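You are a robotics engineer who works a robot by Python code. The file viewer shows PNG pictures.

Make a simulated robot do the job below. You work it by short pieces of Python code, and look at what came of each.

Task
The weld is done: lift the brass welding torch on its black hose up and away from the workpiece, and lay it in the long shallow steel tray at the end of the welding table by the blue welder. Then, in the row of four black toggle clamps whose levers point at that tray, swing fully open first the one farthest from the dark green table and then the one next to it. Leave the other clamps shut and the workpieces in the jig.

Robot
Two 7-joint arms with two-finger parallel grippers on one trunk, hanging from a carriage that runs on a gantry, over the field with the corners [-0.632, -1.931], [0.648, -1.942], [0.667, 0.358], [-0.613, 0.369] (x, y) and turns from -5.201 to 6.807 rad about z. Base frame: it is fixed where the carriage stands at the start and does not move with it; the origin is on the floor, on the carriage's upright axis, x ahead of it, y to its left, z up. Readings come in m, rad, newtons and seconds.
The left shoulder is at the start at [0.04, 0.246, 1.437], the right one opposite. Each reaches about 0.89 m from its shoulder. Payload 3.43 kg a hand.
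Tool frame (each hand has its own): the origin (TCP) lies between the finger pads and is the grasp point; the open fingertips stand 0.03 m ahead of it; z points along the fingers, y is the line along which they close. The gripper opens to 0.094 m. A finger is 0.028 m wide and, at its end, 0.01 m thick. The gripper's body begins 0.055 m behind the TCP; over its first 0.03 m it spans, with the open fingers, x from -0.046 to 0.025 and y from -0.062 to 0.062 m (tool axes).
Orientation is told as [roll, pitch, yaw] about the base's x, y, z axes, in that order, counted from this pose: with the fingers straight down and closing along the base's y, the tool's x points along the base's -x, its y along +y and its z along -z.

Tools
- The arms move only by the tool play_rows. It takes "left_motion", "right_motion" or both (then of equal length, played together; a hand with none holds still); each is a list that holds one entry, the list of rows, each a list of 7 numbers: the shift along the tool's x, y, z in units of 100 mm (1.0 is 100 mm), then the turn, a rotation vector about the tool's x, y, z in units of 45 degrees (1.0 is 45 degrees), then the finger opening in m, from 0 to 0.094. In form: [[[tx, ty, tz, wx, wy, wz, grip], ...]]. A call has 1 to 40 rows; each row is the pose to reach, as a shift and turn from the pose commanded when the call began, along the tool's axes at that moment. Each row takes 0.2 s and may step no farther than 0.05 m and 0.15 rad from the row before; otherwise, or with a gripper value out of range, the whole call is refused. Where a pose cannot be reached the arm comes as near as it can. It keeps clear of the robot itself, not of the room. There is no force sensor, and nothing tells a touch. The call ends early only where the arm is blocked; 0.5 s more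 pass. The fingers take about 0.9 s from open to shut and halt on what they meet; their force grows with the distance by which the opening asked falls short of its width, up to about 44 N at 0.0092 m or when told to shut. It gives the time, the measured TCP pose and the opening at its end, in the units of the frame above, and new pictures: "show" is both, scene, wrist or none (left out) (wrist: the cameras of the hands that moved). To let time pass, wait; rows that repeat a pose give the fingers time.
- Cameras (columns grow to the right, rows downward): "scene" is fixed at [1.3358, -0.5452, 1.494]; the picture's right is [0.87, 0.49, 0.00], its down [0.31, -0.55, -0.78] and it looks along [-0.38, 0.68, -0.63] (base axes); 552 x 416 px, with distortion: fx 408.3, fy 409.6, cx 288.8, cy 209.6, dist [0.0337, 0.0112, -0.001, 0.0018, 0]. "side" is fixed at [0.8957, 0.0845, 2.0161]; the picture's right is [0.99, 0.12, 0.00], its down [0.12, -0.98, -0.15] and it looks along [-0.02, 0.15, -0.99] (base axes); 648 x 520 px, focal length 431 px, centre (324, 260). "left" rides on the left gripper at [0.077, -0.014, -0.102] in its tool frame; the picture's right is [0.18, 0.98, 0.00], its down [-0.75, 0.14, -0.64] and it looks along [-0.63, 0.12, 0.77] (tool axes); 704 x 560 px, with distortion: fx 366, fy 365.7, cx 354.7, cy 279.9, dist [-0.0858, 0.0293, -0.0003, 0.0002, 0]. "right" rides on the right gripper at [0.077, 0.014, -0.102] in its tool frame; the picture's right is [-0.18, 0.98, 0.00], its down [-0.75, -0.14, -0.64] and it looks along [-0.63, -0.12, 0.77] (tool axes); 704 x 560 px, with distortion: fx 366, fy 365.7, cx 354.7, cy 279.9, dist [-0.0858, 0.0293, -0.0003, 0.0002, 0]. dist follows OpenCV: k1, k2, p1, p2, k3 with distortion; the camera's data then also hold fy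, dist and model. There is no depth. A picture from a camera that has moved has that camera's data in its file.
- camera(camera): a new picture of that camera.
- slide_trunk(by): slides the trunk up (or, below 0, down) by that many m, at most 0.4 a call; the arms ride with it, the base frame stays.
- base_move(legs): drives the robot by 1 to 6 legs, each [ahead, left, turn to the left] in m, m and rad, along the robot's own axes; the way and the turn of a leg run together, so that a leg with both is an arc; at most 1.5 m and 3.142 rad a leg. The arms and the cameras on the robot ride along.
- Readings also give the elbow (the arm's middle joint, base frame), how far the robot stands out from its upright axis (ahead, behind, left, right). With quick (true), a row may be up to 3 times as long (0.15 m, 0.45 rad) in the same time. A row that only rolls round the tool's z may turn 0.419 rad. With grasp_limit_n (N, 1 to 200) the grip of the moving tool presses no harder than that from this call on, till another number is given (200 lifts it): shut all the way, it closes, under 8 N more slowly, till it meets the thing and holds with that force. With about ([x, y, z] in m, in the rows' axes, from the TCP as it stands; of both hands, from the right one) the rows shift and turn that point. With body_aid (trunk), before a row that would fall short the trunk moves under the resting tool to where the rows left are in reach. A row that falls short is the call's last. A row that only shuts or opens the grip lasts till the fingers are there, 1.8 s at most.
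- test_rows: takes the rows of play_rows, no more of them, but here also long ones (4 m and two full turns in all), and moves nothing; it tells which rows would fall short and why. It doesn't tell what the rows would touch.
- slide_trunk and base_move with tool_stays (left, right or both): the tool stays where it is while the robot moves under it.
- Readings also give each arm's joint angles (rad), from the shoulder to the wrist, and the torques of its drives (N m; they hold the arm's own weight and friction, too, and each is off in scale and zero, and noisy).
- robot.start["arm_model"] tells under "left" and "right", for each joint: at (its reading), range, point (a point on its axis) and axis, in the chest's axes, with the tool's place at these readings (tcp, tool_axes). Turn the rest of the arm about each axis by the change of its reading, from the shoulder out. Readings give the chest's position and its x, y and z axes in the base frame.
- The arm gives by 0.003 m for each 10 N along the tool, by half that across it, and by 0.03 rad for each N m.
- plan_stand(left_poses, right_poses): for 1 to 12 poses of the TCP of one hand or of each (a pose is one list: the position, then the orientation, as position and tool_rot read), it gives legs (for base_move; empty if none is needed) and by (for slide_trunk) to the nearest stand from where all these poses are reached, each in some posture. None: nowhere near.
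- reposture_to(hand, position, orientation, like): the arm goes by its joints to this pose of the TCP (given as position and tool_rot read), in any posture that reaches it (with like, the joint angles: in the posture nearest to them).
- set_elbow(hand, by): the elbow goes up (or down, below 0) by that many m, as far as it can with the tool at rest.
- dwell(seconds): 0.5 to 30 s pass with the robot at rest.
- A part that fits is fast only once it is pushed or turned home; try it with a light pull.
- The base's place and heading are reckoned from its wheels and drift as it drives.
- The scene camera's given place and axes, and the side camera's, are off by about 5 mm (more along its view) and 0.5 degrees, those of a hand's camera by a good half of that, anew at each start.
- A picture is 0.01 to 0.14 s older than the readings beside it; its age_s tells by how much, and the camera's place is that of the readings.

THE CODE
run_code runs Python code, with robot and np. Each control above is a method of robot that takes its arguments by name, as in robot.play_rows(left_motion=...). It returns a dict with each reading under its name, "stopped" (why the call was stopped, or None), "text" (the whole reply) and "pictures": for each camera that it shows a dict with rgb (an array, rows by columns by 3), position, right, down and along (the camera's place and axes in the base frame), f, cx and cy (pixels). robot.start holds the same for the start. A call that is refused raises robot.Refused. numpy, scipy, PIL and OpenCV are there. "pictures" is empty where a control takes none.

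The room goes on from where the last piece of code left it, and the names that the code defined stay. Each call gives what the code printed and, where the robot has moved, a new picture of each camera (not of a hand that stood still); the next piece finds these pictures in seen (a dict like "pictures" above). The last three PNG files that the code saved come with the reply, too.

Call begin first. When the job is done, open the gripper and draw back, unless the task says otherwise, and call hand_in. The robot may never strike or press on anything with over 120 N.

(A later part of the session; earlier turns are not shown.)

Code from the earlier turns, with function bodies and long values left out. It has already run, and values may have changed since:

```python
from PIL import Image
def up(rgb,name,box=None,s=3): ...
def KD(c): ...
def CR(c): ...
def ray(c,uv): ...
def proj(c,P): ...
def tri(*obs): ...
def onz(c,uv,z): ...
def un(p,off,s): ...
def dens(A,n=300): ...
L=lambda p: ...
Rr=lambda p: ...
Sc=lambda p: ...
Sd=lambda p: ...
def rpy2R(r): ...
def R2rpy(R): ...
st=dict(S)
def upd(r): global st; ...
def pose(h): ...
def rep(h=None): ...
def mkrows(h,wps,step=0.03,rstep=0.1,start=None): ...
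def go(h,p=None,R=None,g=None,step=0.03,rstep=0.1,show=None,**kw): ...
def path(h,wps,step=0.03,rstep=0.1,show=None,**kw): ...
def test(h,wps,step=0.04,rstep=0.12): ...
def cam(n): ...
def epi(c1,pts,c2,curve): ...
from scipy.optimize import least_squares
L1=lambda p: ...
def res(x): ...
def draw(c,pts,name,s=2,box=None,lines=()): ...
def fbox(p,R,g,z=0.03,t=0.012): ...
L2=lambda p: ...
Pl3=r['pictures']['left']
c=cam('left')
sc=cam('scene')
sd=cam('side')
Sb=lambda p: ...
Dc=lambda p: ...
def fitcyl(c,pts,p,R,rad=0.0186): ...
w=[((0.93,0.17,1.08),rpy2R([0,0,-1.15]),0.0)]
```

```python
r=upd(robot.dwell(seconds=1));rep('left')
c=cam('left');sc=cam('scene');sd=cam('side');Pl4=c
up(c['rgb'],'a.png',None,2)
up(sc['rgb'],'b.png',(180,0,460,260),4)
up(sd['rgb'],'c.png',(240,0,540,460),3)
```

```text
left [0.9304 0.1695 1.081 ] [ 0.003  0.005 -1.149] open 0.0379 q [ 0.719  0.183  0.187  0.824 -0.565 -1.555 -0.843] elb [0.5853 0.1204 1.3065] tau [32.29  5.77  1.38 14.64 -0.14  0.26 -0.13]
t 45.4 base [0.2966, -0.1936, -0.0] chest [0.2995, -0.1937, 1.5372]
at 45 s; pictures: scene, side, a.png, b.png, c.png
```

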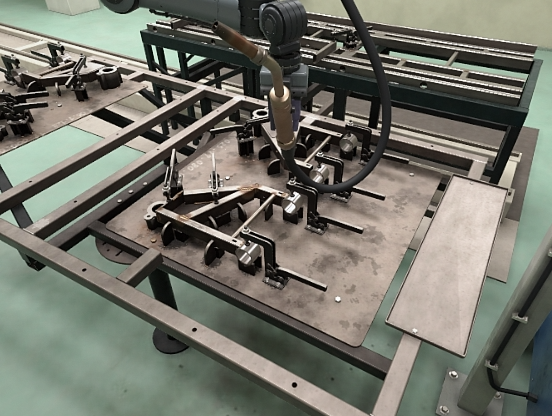

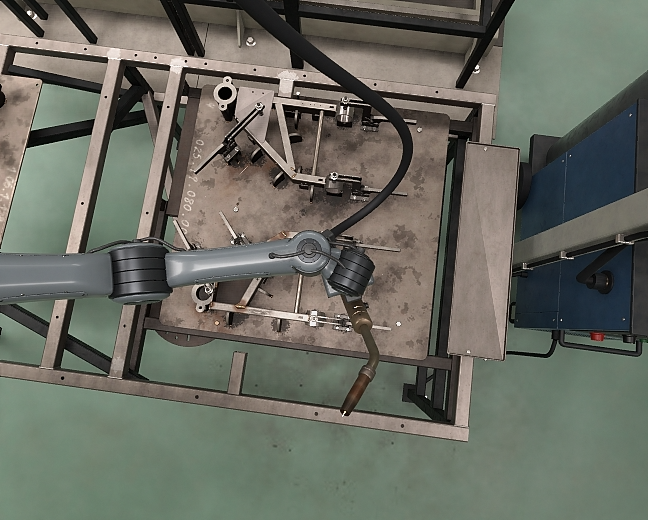

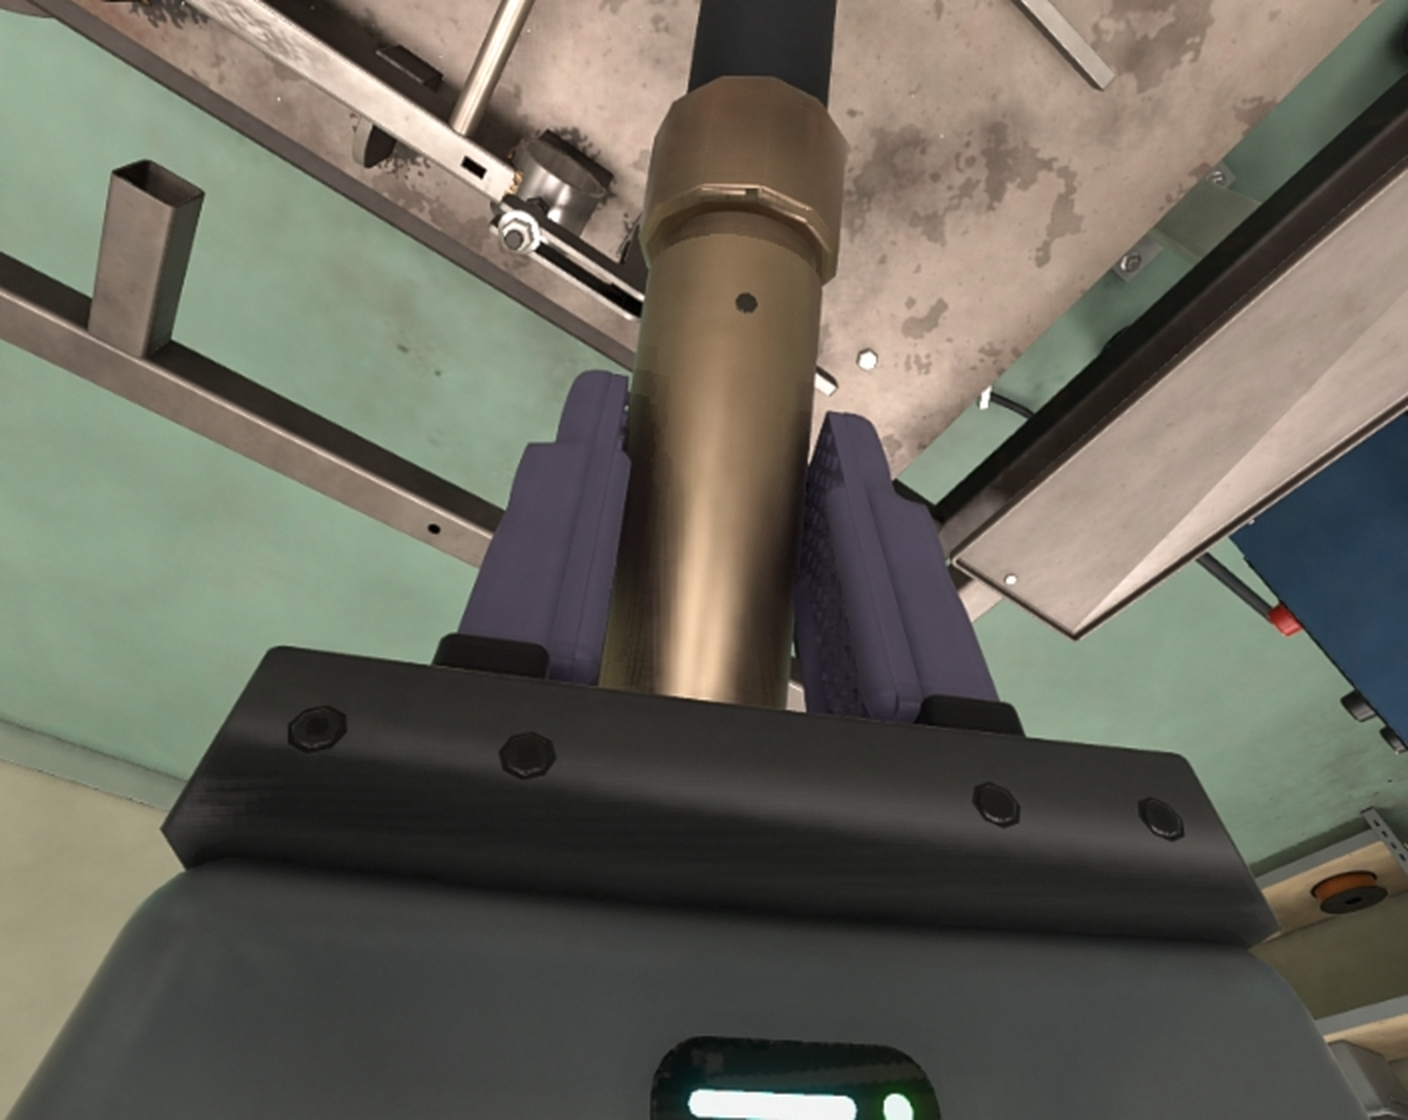

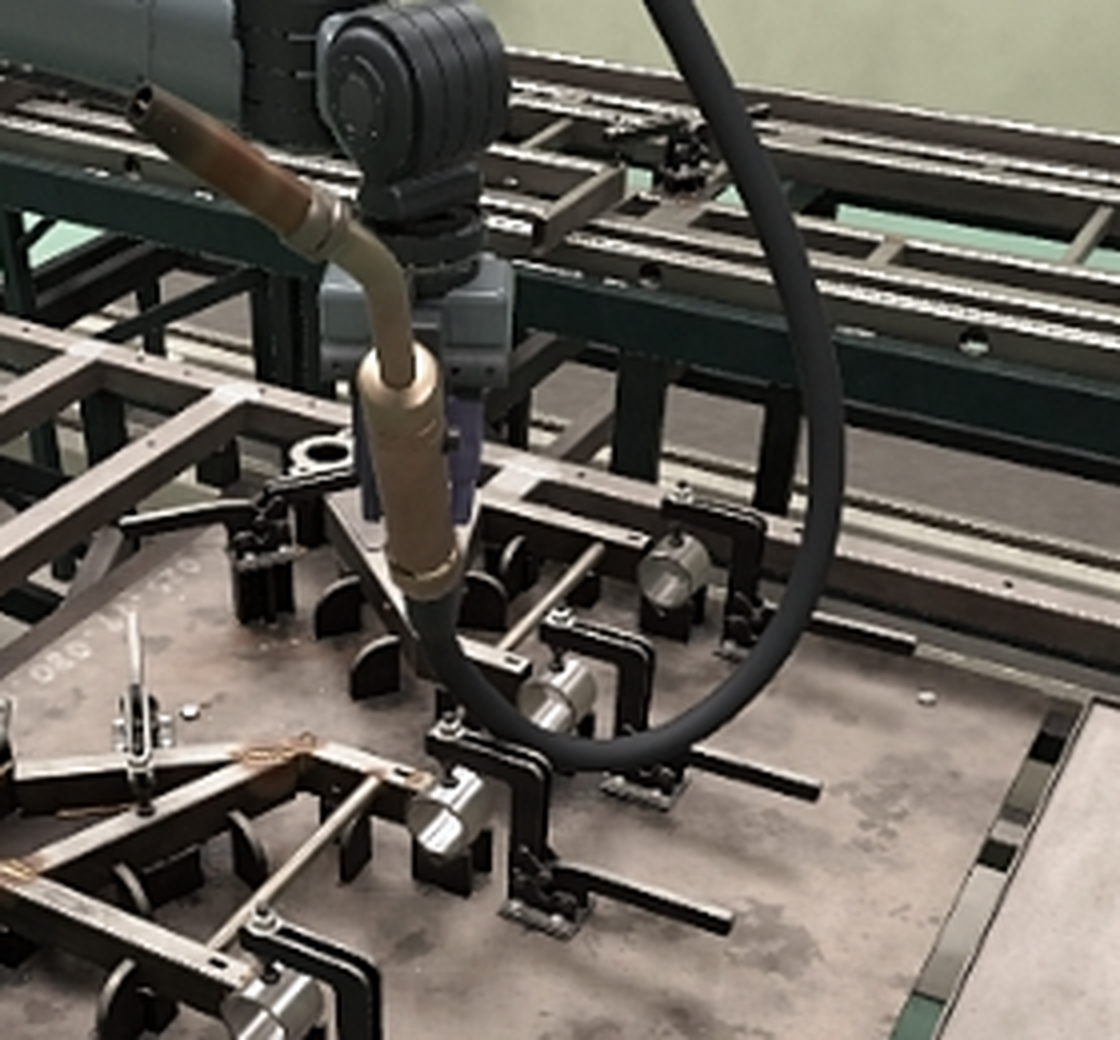

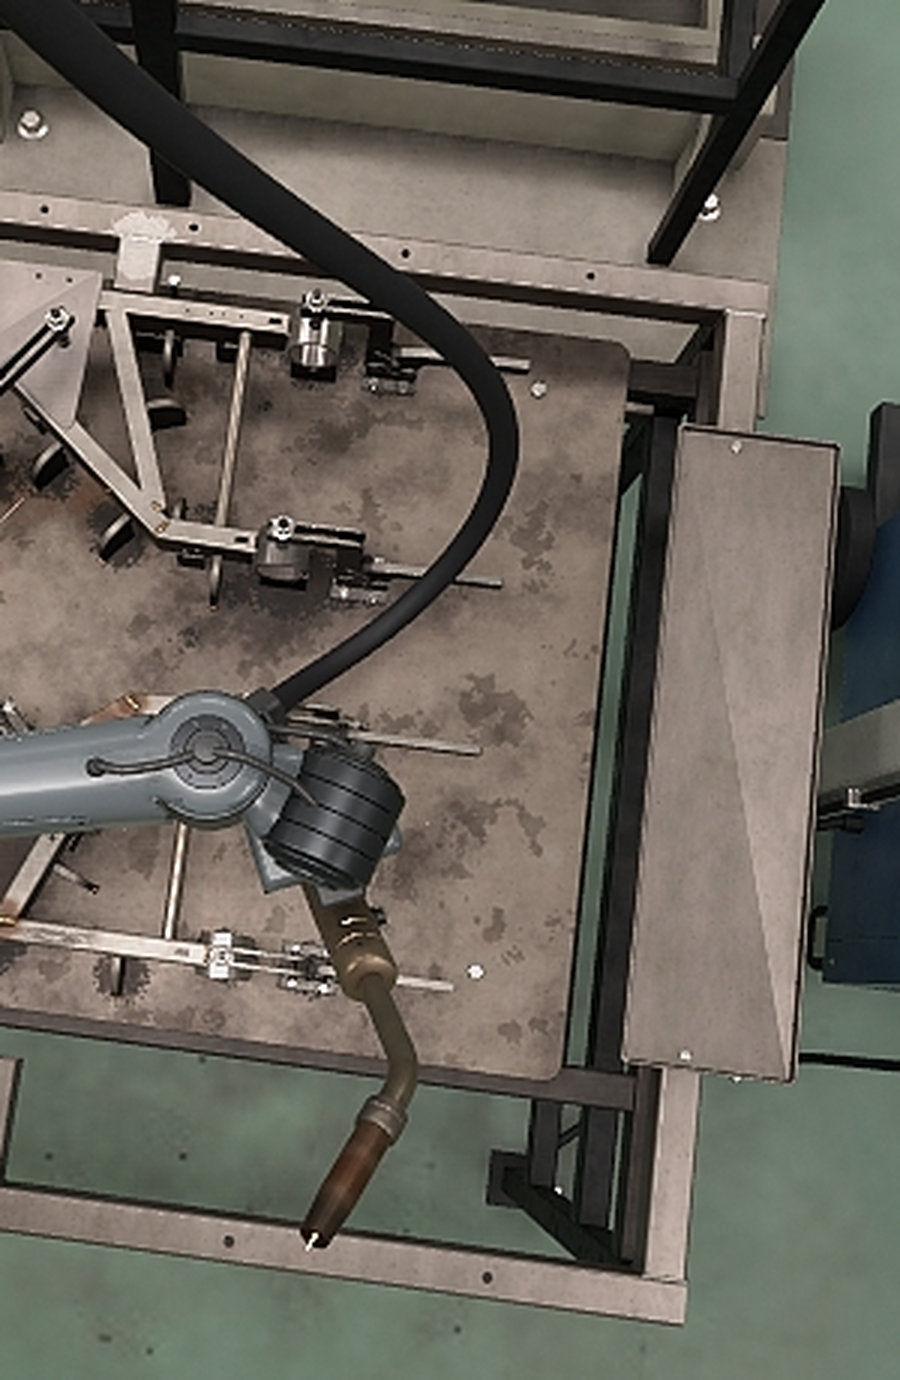

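```python
print(fitcyl(c,[un(q,(0,0),2) for q in[(646,290),(635,370),(822,300),(812,420),(603,680),(788,690)]],*pose('left')))
Sb=lambda p:(sc,un(p,(180,0),4)); Dc=lambda p:(sd,un(p,(240,0),3)); L4=lambda p:(Pl4,un(p,(0,0),2))
print('tip',tri(Sb((143,103)),Dc((317,1236))))
print('hfront',tri(Sb((400,378)),Dc((372,980))))
epi(sc,[un(p,(180,0),4) for p in[(500,715),(600,752),(700,725),(780,640),(825,480),(790,270),(670,0)]],sd,[un(p,(240,0),3) for p in[(270,705),(350,655),(430,585),(490,510),(503,440),(470,360),(400,295),(200,160),(10,10)]])
for nm,a,b,d in[('NL',(955,560),(857,965),(1014,941)),('NR',(1077,637),(1096,1070),(1186,961)),('bolt',(1010,579),(944,992),(1075,936)),('bolt1',(867,359),(713,897),(865,852)),('spin1',(514,238),(437,690),(611,835)),('tip2',(1104,80),(788,690),(871,631))]:
    print(nm,tri(L4(a),Sc(b)),tri(L4(a),Sd(d)),tri(L4(a),Sc(b),Sd(d))[0])
```

```text
(array([0.0023, 0.0264, 0.8985]), array([ 0.001 ,  0.0007, -0.0001, -0.0001, -0.0018,  0.    ]))
tip (array([ 0.9403, -0.0465,  1.3255]), array([0.0057, 0.0057]))
hfront (array([0.9668, 0.0876, 1.1788]), array([0.0057, 0.0057]))
(304.625, 178.375) [0.8881 0.3459 0.8051] 0.0004
(329.625, 187.625) [0.946  0.4052 0.7547] 0.0003
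(354.625, 180.875) [1.0024 0.466  0.7619] 0.0001
(374.625, 159.625) [0.9226 0.9403 0.5552] 0.0002
(385.875, 119.625) [1.0075 0.6934 0.8702] 0.0
(377.125, 67.125) [0.9857 0.5876 1.0726] 0.0001
(347.125, -0.375) [0.8942 0.5467 1.2423] 0.0
NL (array([1.2565, 0.0388, 0.7369]), array([0.0052, 0.0052])) (array([1.2594, 0.0452, 0.7421]), array([0.0027, 0.0027])) [1.2586 0.042  0.7361]
NR (array([1.4218, 0.0391, 0.7334]), array([0.003, 0.003])) (array([1.4275, 0.0447, 0.7345]), array([0.005, 0.005])) [1.4252 0.0429 0.7323]
bolt (array([1.3163, 0.0497, 0.7322]), array([0.0033, 0.0033])) (array([1.3187, 0.0559, 0.7363]), array([0.0041, 0.0041])) [1.3186 0.0534 0.7311]
bolt1 (array([1.1185, 0.106 , 0.6554]), array([0.0052, 0.0052])) (array([1.1205, 0.1135, 0.6664]), array([0.0032, 0.0032])) [1.1205 0.1098 0.6544]
spin1 (array([0.8604, 0.0849, 0.7925]), array([0.0061, 0.0061])) (array([0.8658, 0.0984, 0.8203]), array([0.0014, 0.0014])) [0.861  0.0903 0.7923]
tip2 (array([1.0921, 0.325 , 0.7101]), array([0.0029, 0.0029])) (array([1.1012, 0.3354, 0.6964]), array([0.0057, 0.0057])) [1.0948 0.3314 0.7067]
at 45 s; pictures: none, as the robot has not moved
```

```python
r=upd(robot.slide_trunk(by=0.03))
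r=upd(robot.base_move(legs=[[0.33,0.0,0]]));rep('left')
c=cam('left');Pl5=c
Image.fromarray(np.hstack([Pl4['rgb'],c['rgb']])).save('a.png')
```

```text
left [1.2535 0.1715 1.1117] [ 0.004 -0.001 -1.146] open 0.0381 q [ 0.717  0.183  0.192  0.827 -0.567 -1.555 -0.845] elb [0.9055 0.1215 1.3349] tau [31.66  5.12  0.83 13.96 -0.42  0.3  -0.39]
t 49.3 base [0.6278, -0.1968, -0.001] chest [0.6244, -0.1949, 1.5669]
at 50 s; pictures: scene, right, left, side, a.png
```

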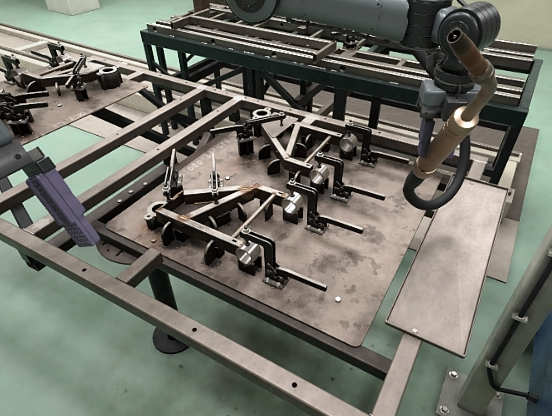

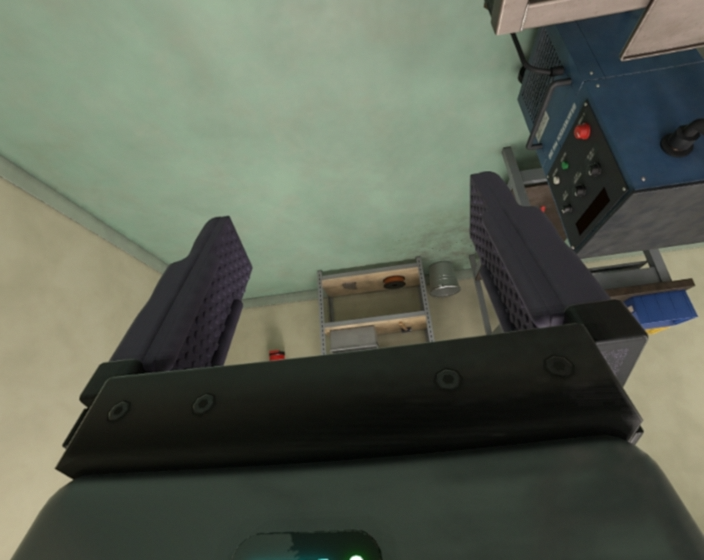

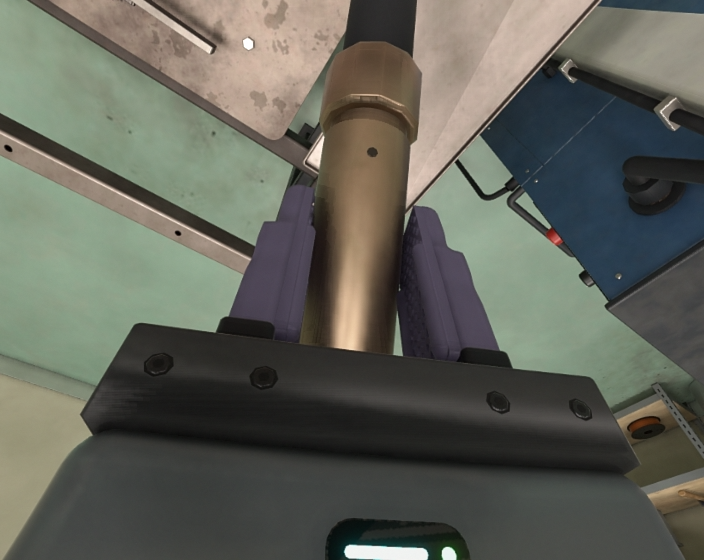

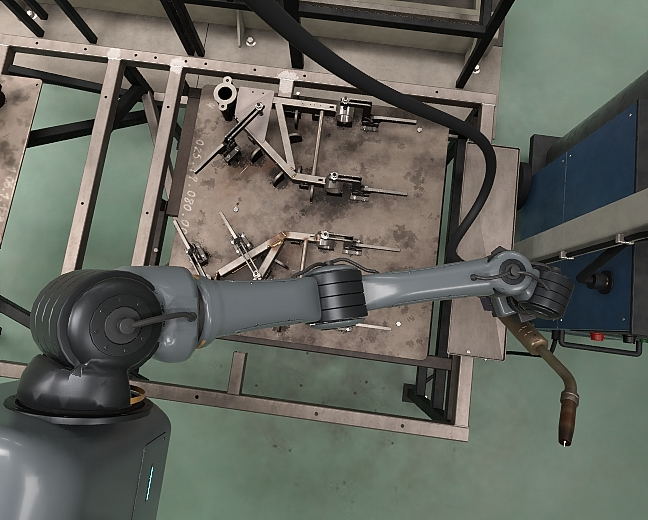

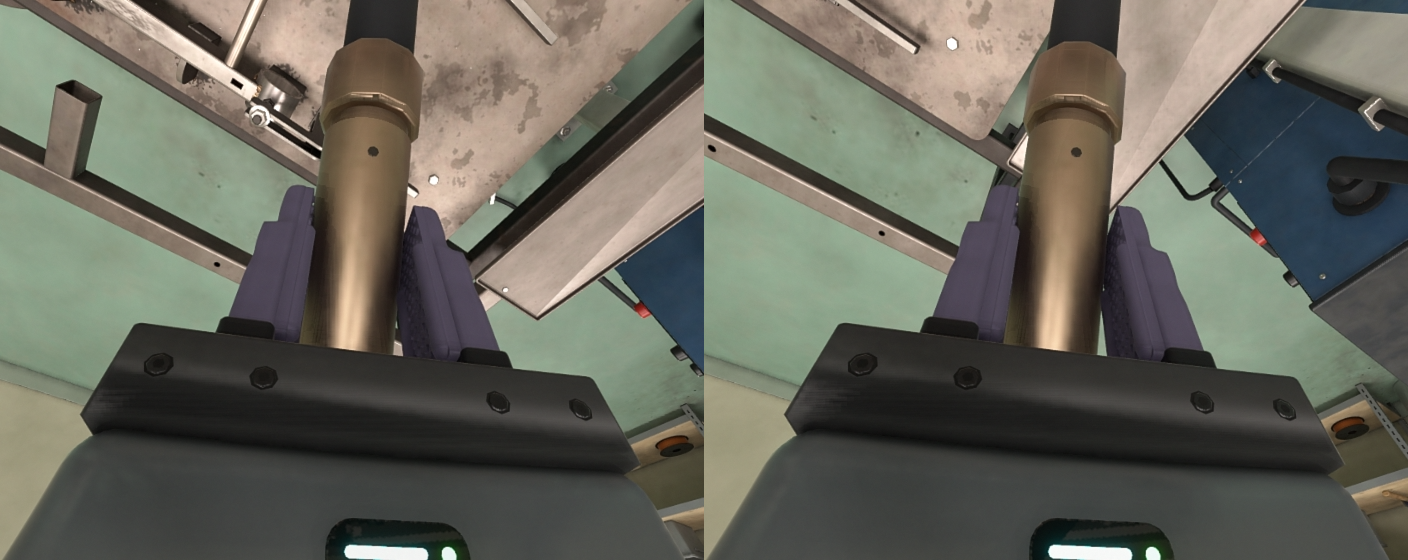

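```python
r=upd(robot.base_move(legs=[[0.02,0.0,-0.5]],tool_stays='left'));rep('left')
def base_to(x,y,th=None,**kw):
    bx,by,bt=st['robot x, y, heading']
    dx,dy=x-bx,y-by
    legs=[[dx*np.cos(bt)+dy*np.sin(bt),-dx*np.sin(bt)+dy*np.cos(bt),0.0]]
    if th is not None and abs(th-bt)>0.01: legs.append([0,0,th-bt])
    return upd(robot.base_move(legs=[[float(v) for v in l] for l in legs],**kw))
r=base_to(0.65,0.03);rep()
c=cam('left');Pl6=c
Image.fromarray(np.hstack([Pl5['rgb'],c['rgb']])).save('a.png')
```

```text
left [1.2497 0.1761 1.1108] [ 0.002  0.004 -1.138] open 0.0381 q [ 0.302  0.202  1.058  1.44  -0.733 -1.822 -0.99 ] elb [0.941  0.03   1.2578] tau [15.65 16.51 -2.41 13.97 -0.54  0.36 -0.34]
t 54.4 base [0.6399, -0.1975, -0.487] chest [0.6441, -0.1987, 1.566]
left [1.2599 0.4059 1.1105] [ 0.004  0.006 -1.134] open 0.0381 q [ 0.298  0.201  1.056  1.443 -0.735 -1.822 -0.988] elb [0.9524 0.2585 1.2602] tau [16.33 17.18 -1.91 14.12 -0.56  0.4  -0.35]
right [ 0.8917 -0.3795  1.2501] [-0.003 -0.497 -0.487] open 0.0939 q [-0.197  0.161 -0.124  2.412  0.319 -1.709 -0.12 ] elb [ 0.5201 -0.2347  1.2295] tau [ 7.15  2.1   0.78  8.28 -0.17  0.32  0.2 ]
t 56.4 base [0.6546, 0.0295, -0.491] chest [0.6553, 0.0289, 1.5666]
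at 57 s; pictures: scene, right, left, side, a.png
```

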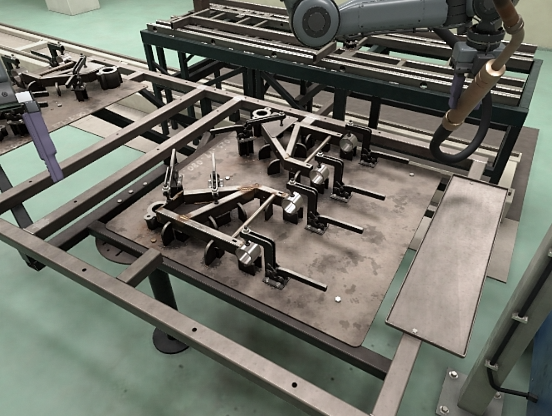

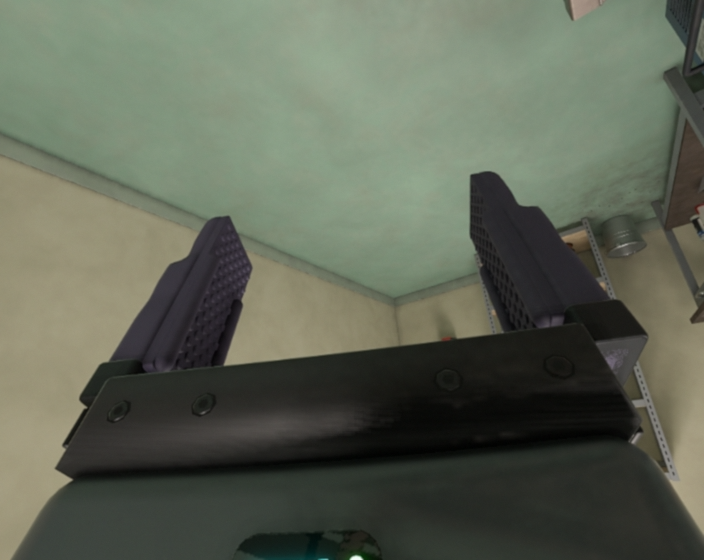

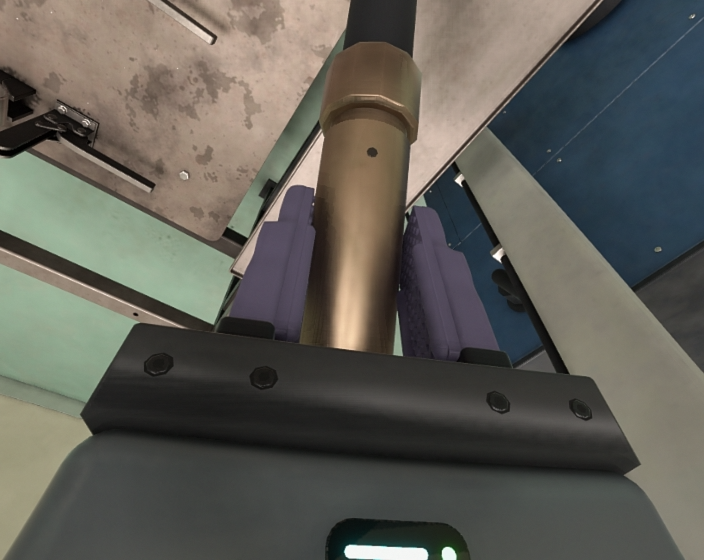

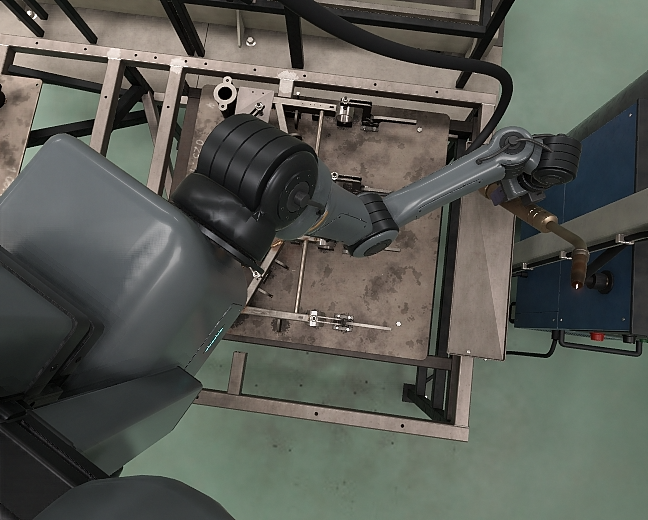

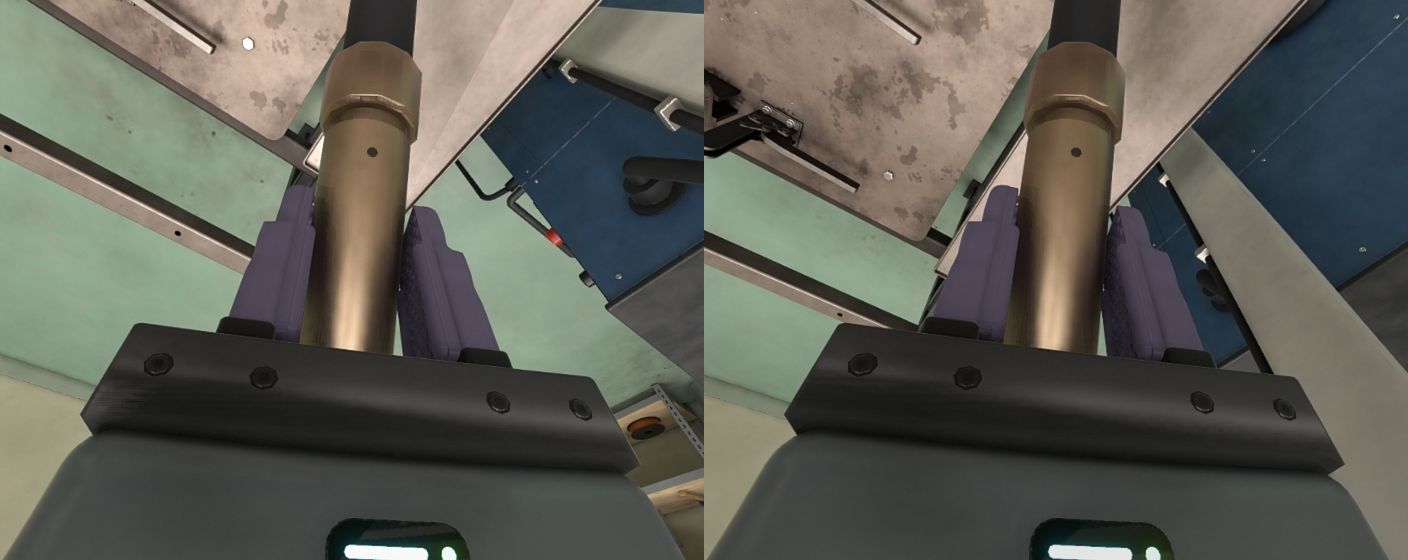

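```python
w=[((1.338,0.42,1.07),rpy2R([0,0.0,-1.42]),0.0)]
test('left',w)
r=path('left',w,step=0.012,rstep=0.04);rep('left')
r=upd(robot.slide_trunk(by=-0.12));rep('left')
c=cam('left');sc=cam('scene')
up(sc['rgb'],'b.png',(340,0,552,380),3)
```

```text
every row is in reach
left [1.3382 0.4209 1.0704] [-0.001  0.017 -1.408] open 0.0381 q [ 0.389  0.499  0.77   0.909 -0.689 -1.511 -1.119] elb [1.0069 0.3252 1.3083] tau [19.23 19.2   1.6  13.95 -0.62  0.63 -0.65]
t 59.1 base [0.6549, 0.0297, -0.49] chest [0.6557, 0.0303, 1.5664]
left [1.3381 0.4192 0.9498] [ 0.012  0.009 -1.418] open 0.0389 q [ 0.384  0.499  0.775  0.915 -0.721 -1.497 -1.103] elb [1.0031 0.326  1.1908] tau [18.88 19.98  1.17 13.14 -0.34  0.34 -0.43]
t 61.4 base [0.6549, 0.0296, -0.49] chest [0.654, 0.0296, 1.4469]
at 62 s; pictures: scene, right, left, side, b.png
```

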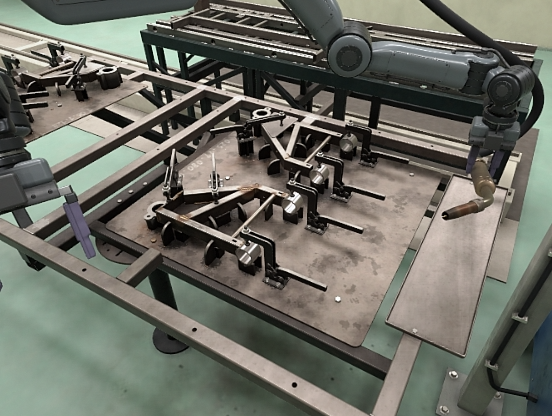

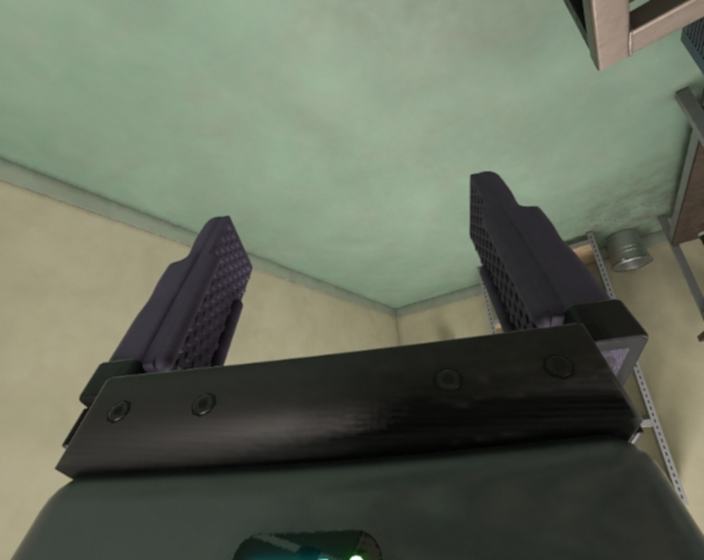

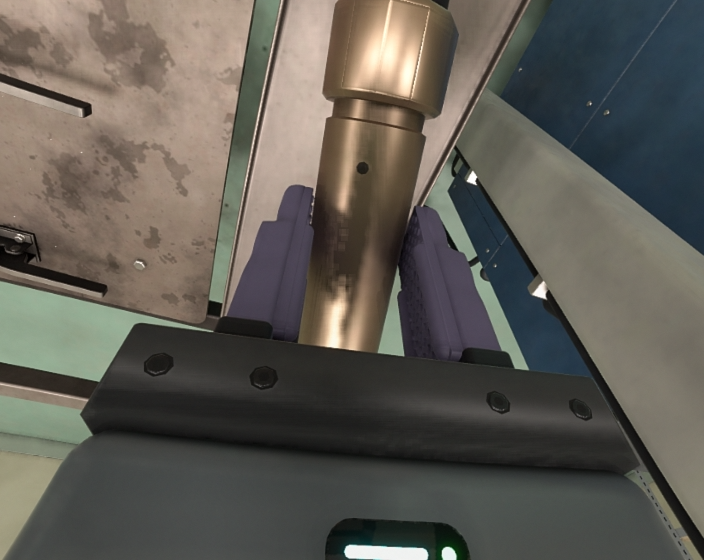

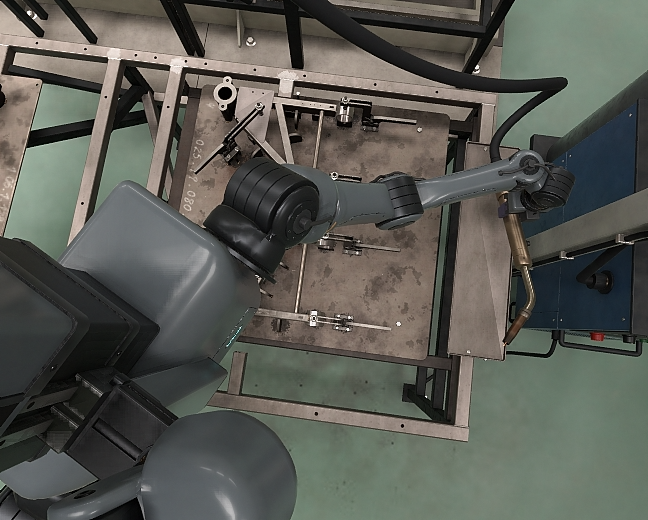

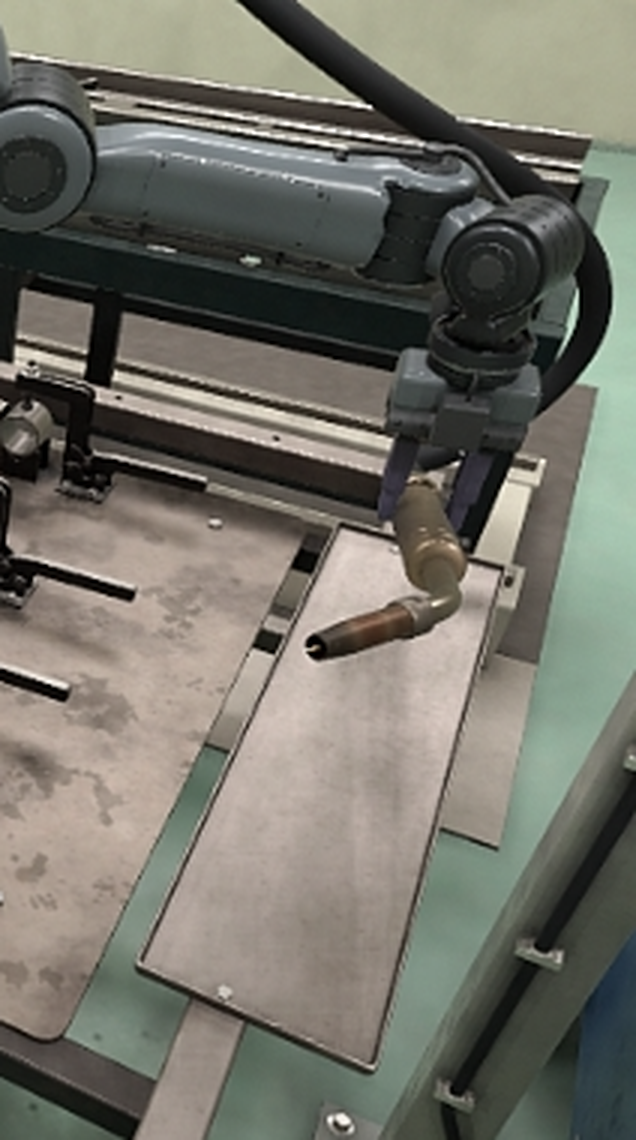

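```python
Pl7=c
up(c['rgb'],'a.png',None,2)
print('bolt1',tri((Pl6,(184,175)),(Pl7,(140,265))))
print('tip2',tri((Pl6,(214,40)),(Pl7,(89,109))))
print('tip1',tri((Pl6,(152,187)),(Pl7,(105,290))))
for uv in[(279,0),(250,170),(228,300),(528,0),(470,115),(425,198)]: print(uv,onz(c,uv,0.735))
print(fitcyl(c,[(327,122),(317,180),(424,135),(414,198),(300,338),(379,348)],*pose('left')))
```

```text
bolt1 (array([1.128 , 0.1075, 0.6457]), array([0.0008, 0.0008]))
tip2 (array([1.1011, 0.3291, 0.6864]), array([0.0001, 0.0001]))
tip1 (array([1.0983, 0.0851, 0.6867]), array([0.0006, 0.0006]))
(279, 0) [1.2646 0.4726 0.735 ]
(250, 170) [1.2675 0.3392 0.735 ]
(228, 300) [1.2687 0.1707 0.735 ]
(528, 0) [1.4315 0.5326 0.735 ]
(470, 115) [1.4322 0.4476 0.735 ]
(425, 198) [1.4302 0.3654 0.735 ]
(array([0.0009, 0.0259, 0.3725]), array([ 0.0003,  0.0009, -0.0006,  0.0007, -0.0013, -0.0002]))
at 62 s; pictures: a.png
```

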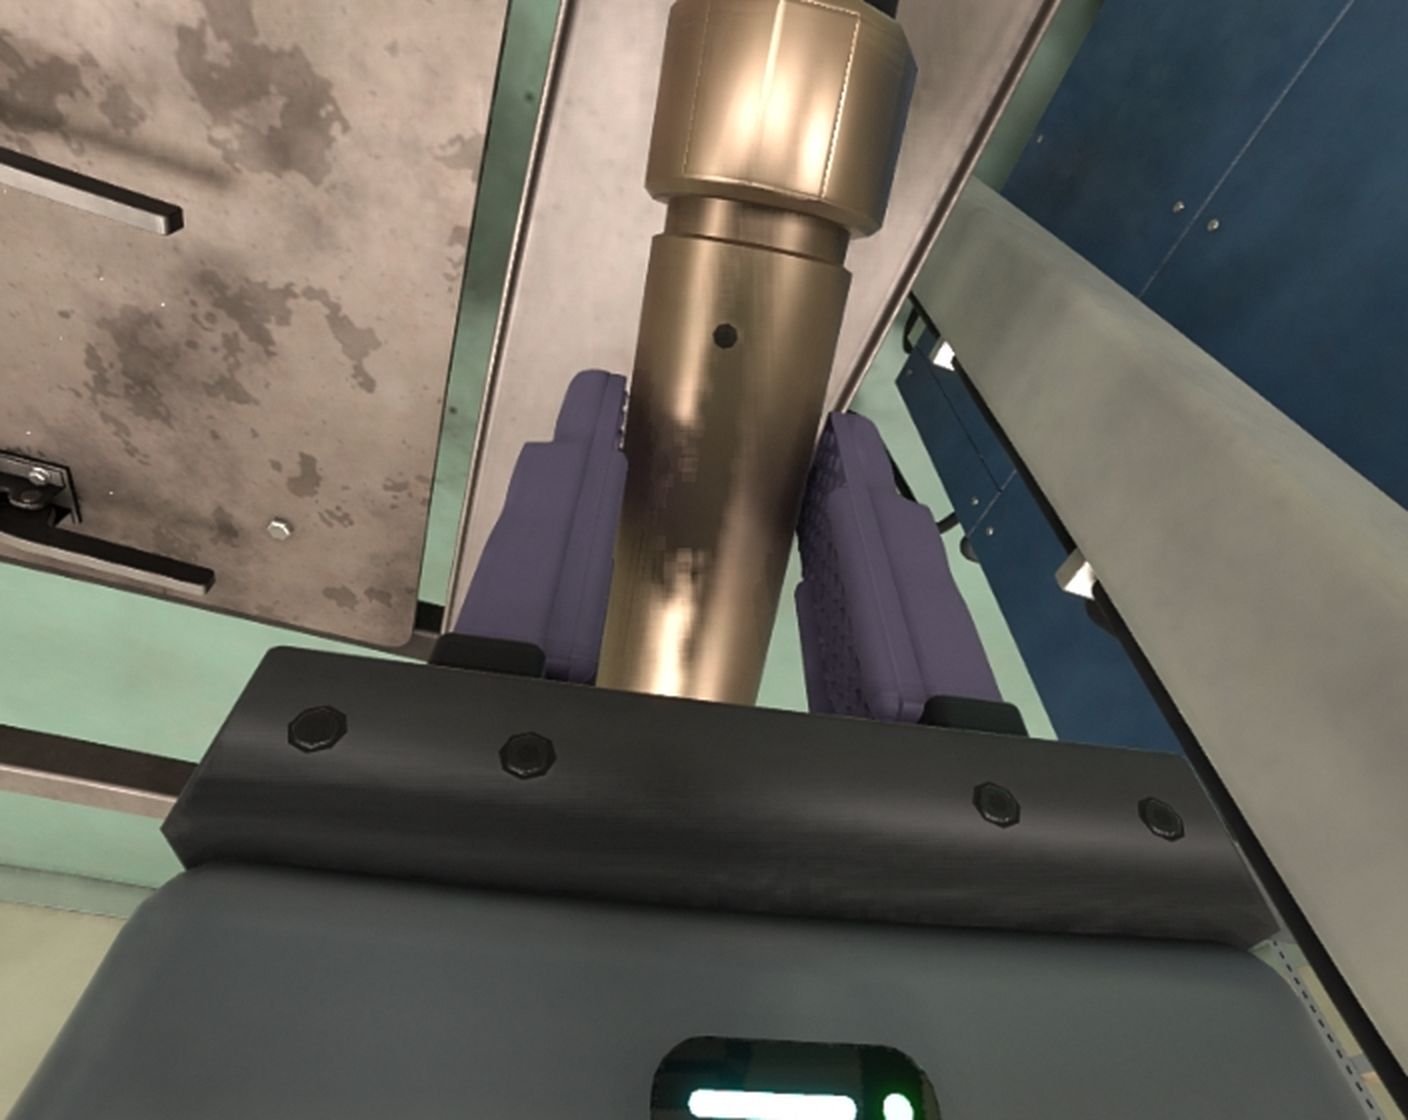

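```python
r=upd(robot.slide_trunk(by=-0.16));rep('left')
c=cam('left');sc=cam('scene');sd=cam('side');Pl8=c
up(sc['rgb'],'b.png',(360,80,552,380),4)
up(sd['rgb'],'c.png',(400,40,620,380),3)
```

```text
left [1.3382 0.4188 0.7915] [ 0.015  0.004 -1.422] open 0.038 q [ 0.386  0.497  0.78   0.913 -0.714 -1.494 -1.115] elb [1.0071 0.3282 1.0307] tau [18.4  20.    1.94 13.05 -0.3   0.15 -0.36]
t 64.9 base [0.6549, 0.0296, -0.49] chest [0.6545, 0.0293, 1.2873]
at 66 s; pictures: scene, right, left, side, b.png, c.png
```

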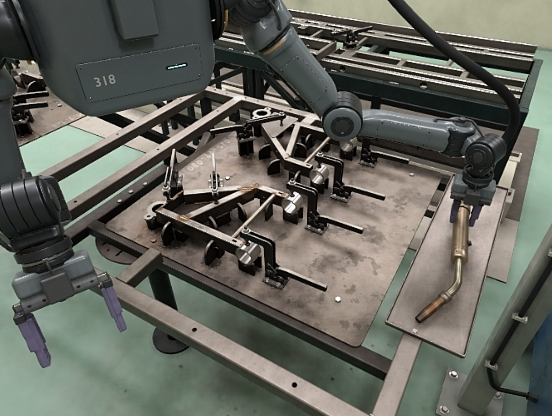

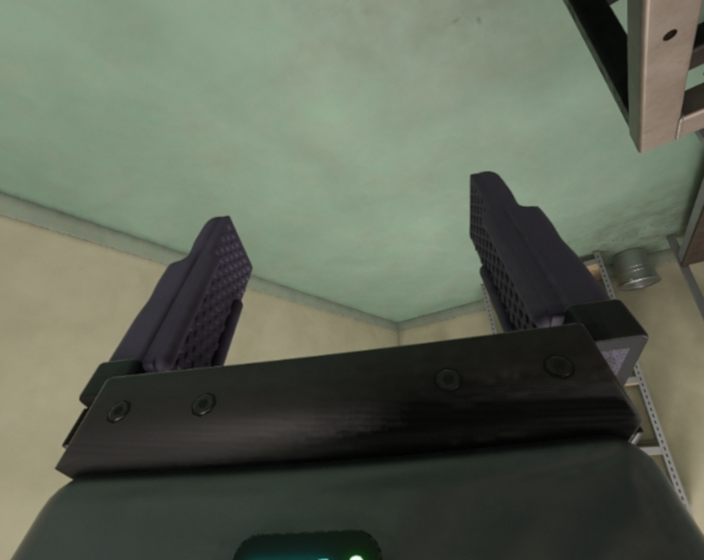

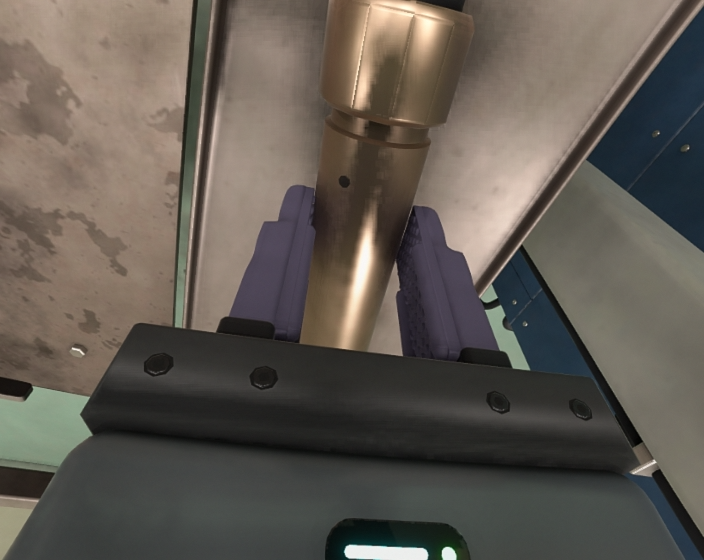

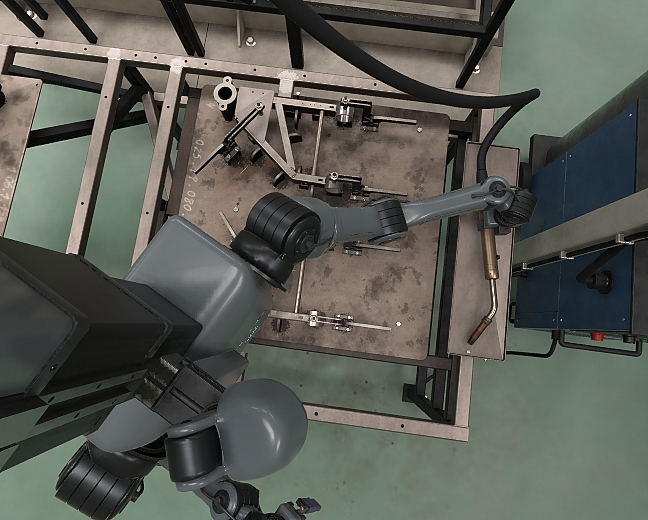

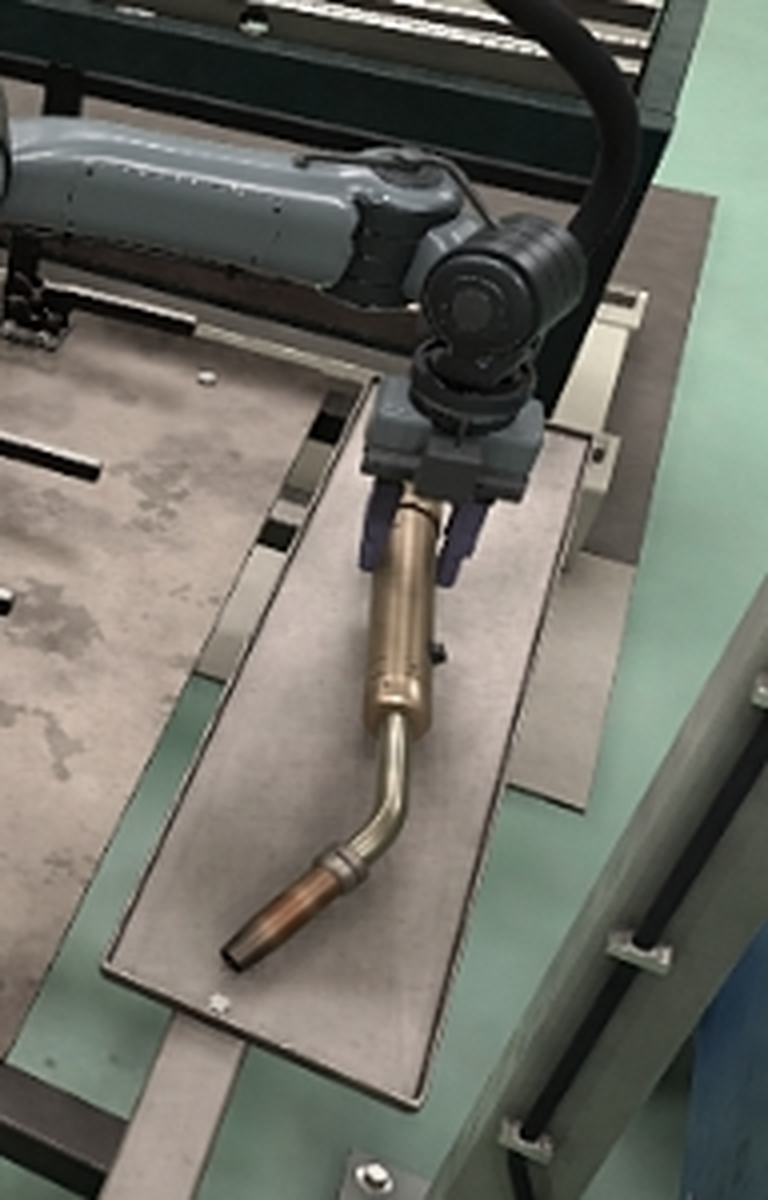

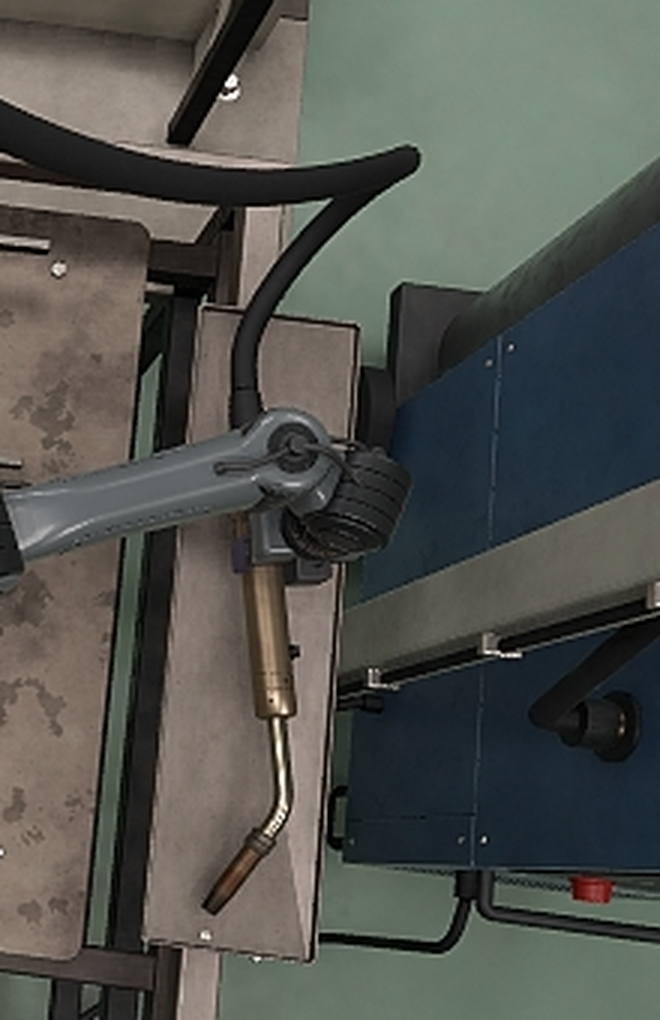

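```python
up(c['rgb'],'a.png',None,2)
def fitline(obs,x0):
    def f(x):
        a=np.array([x[0],0.4,x[1]]);d=np.array([x[2],1,0]);o=[]
        for cc,uv in obs:
            oo,v=ray(cc,uv);n=np.cross(d,v);n/=np.linalg.norm(n);o.append((a-oo)@n)
        return o
    s=least_squares(f,x0);return s.x,np.array(s.fun)
print('right outer',fitline([(Pl7,(531,0)),(Pl7,(484,88)),(Pl7,(430,193)),(Pl8,(704,6)),(Pl8,(600,142)),(Pl8,(500,278)),(Pl6,(598,0)),(Pl6,(488,127))],[1.43,0.73,0]))
print('left outer',fitline([(Pl7,(276,0)),(Pl7,(249,160)),(Pl7,(225,300)),(Pl8,(212,0)),(Pl8,(197,160)),(Pl8,(184,320))],[1.26,0.73,0]))
print(fitcyl(c,[(325,125),(317,180),(431,145),(414,198),(301,338),(371,348)],*pose('left')))
Sb=lambda p:(sc,un(p,(360,80),4)); Dc=lambda p:(sd,un(p,(400,40),3))
print('tip',tri(Sb((232,960)),Dc((210,908))),'bend',tri(Sb((385,825)),Dc((280,810))),'hfront',tri(Sb((397,722)),Dc((275,712))),'bolt',tri(Sb((217,1001)),Dc((205,936))))
```

```text
right outer (array([ 1.4323,  0.7384, -0.0107]), array([ 0.0013, -0.0004, -0.0014,  0.0003, -0.0003, -0.0002, -0.0014,  0.0021]))
left outer (array([ 1.2606,  0.7122, -0.0056]), array([-0.0011,  0.0009,  0.0001,  0.0006,  0.0004, -0.0009]))
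(array([0.0023, 0.0277, 0.102 ]), array([ 0.0008,  0.0008,  0.0002, -0.0004, -0.0017,  0.0001]))
tip (array([1.3189, 0.0838, 0.73  ]), array([0.0072, 0.0072])) bend (array([1.3681, 0.1855, 0.7678]), array([0.0048, 0.0048])) hfront (array([1.3582, 0.2799, 0.7617]), array([0.0058, 0.0058])) bolt (array([1.3184, 0.0566, 0.7255]), array([0.0065, 0.0065]))
at 66 s; pictures: a.png
```

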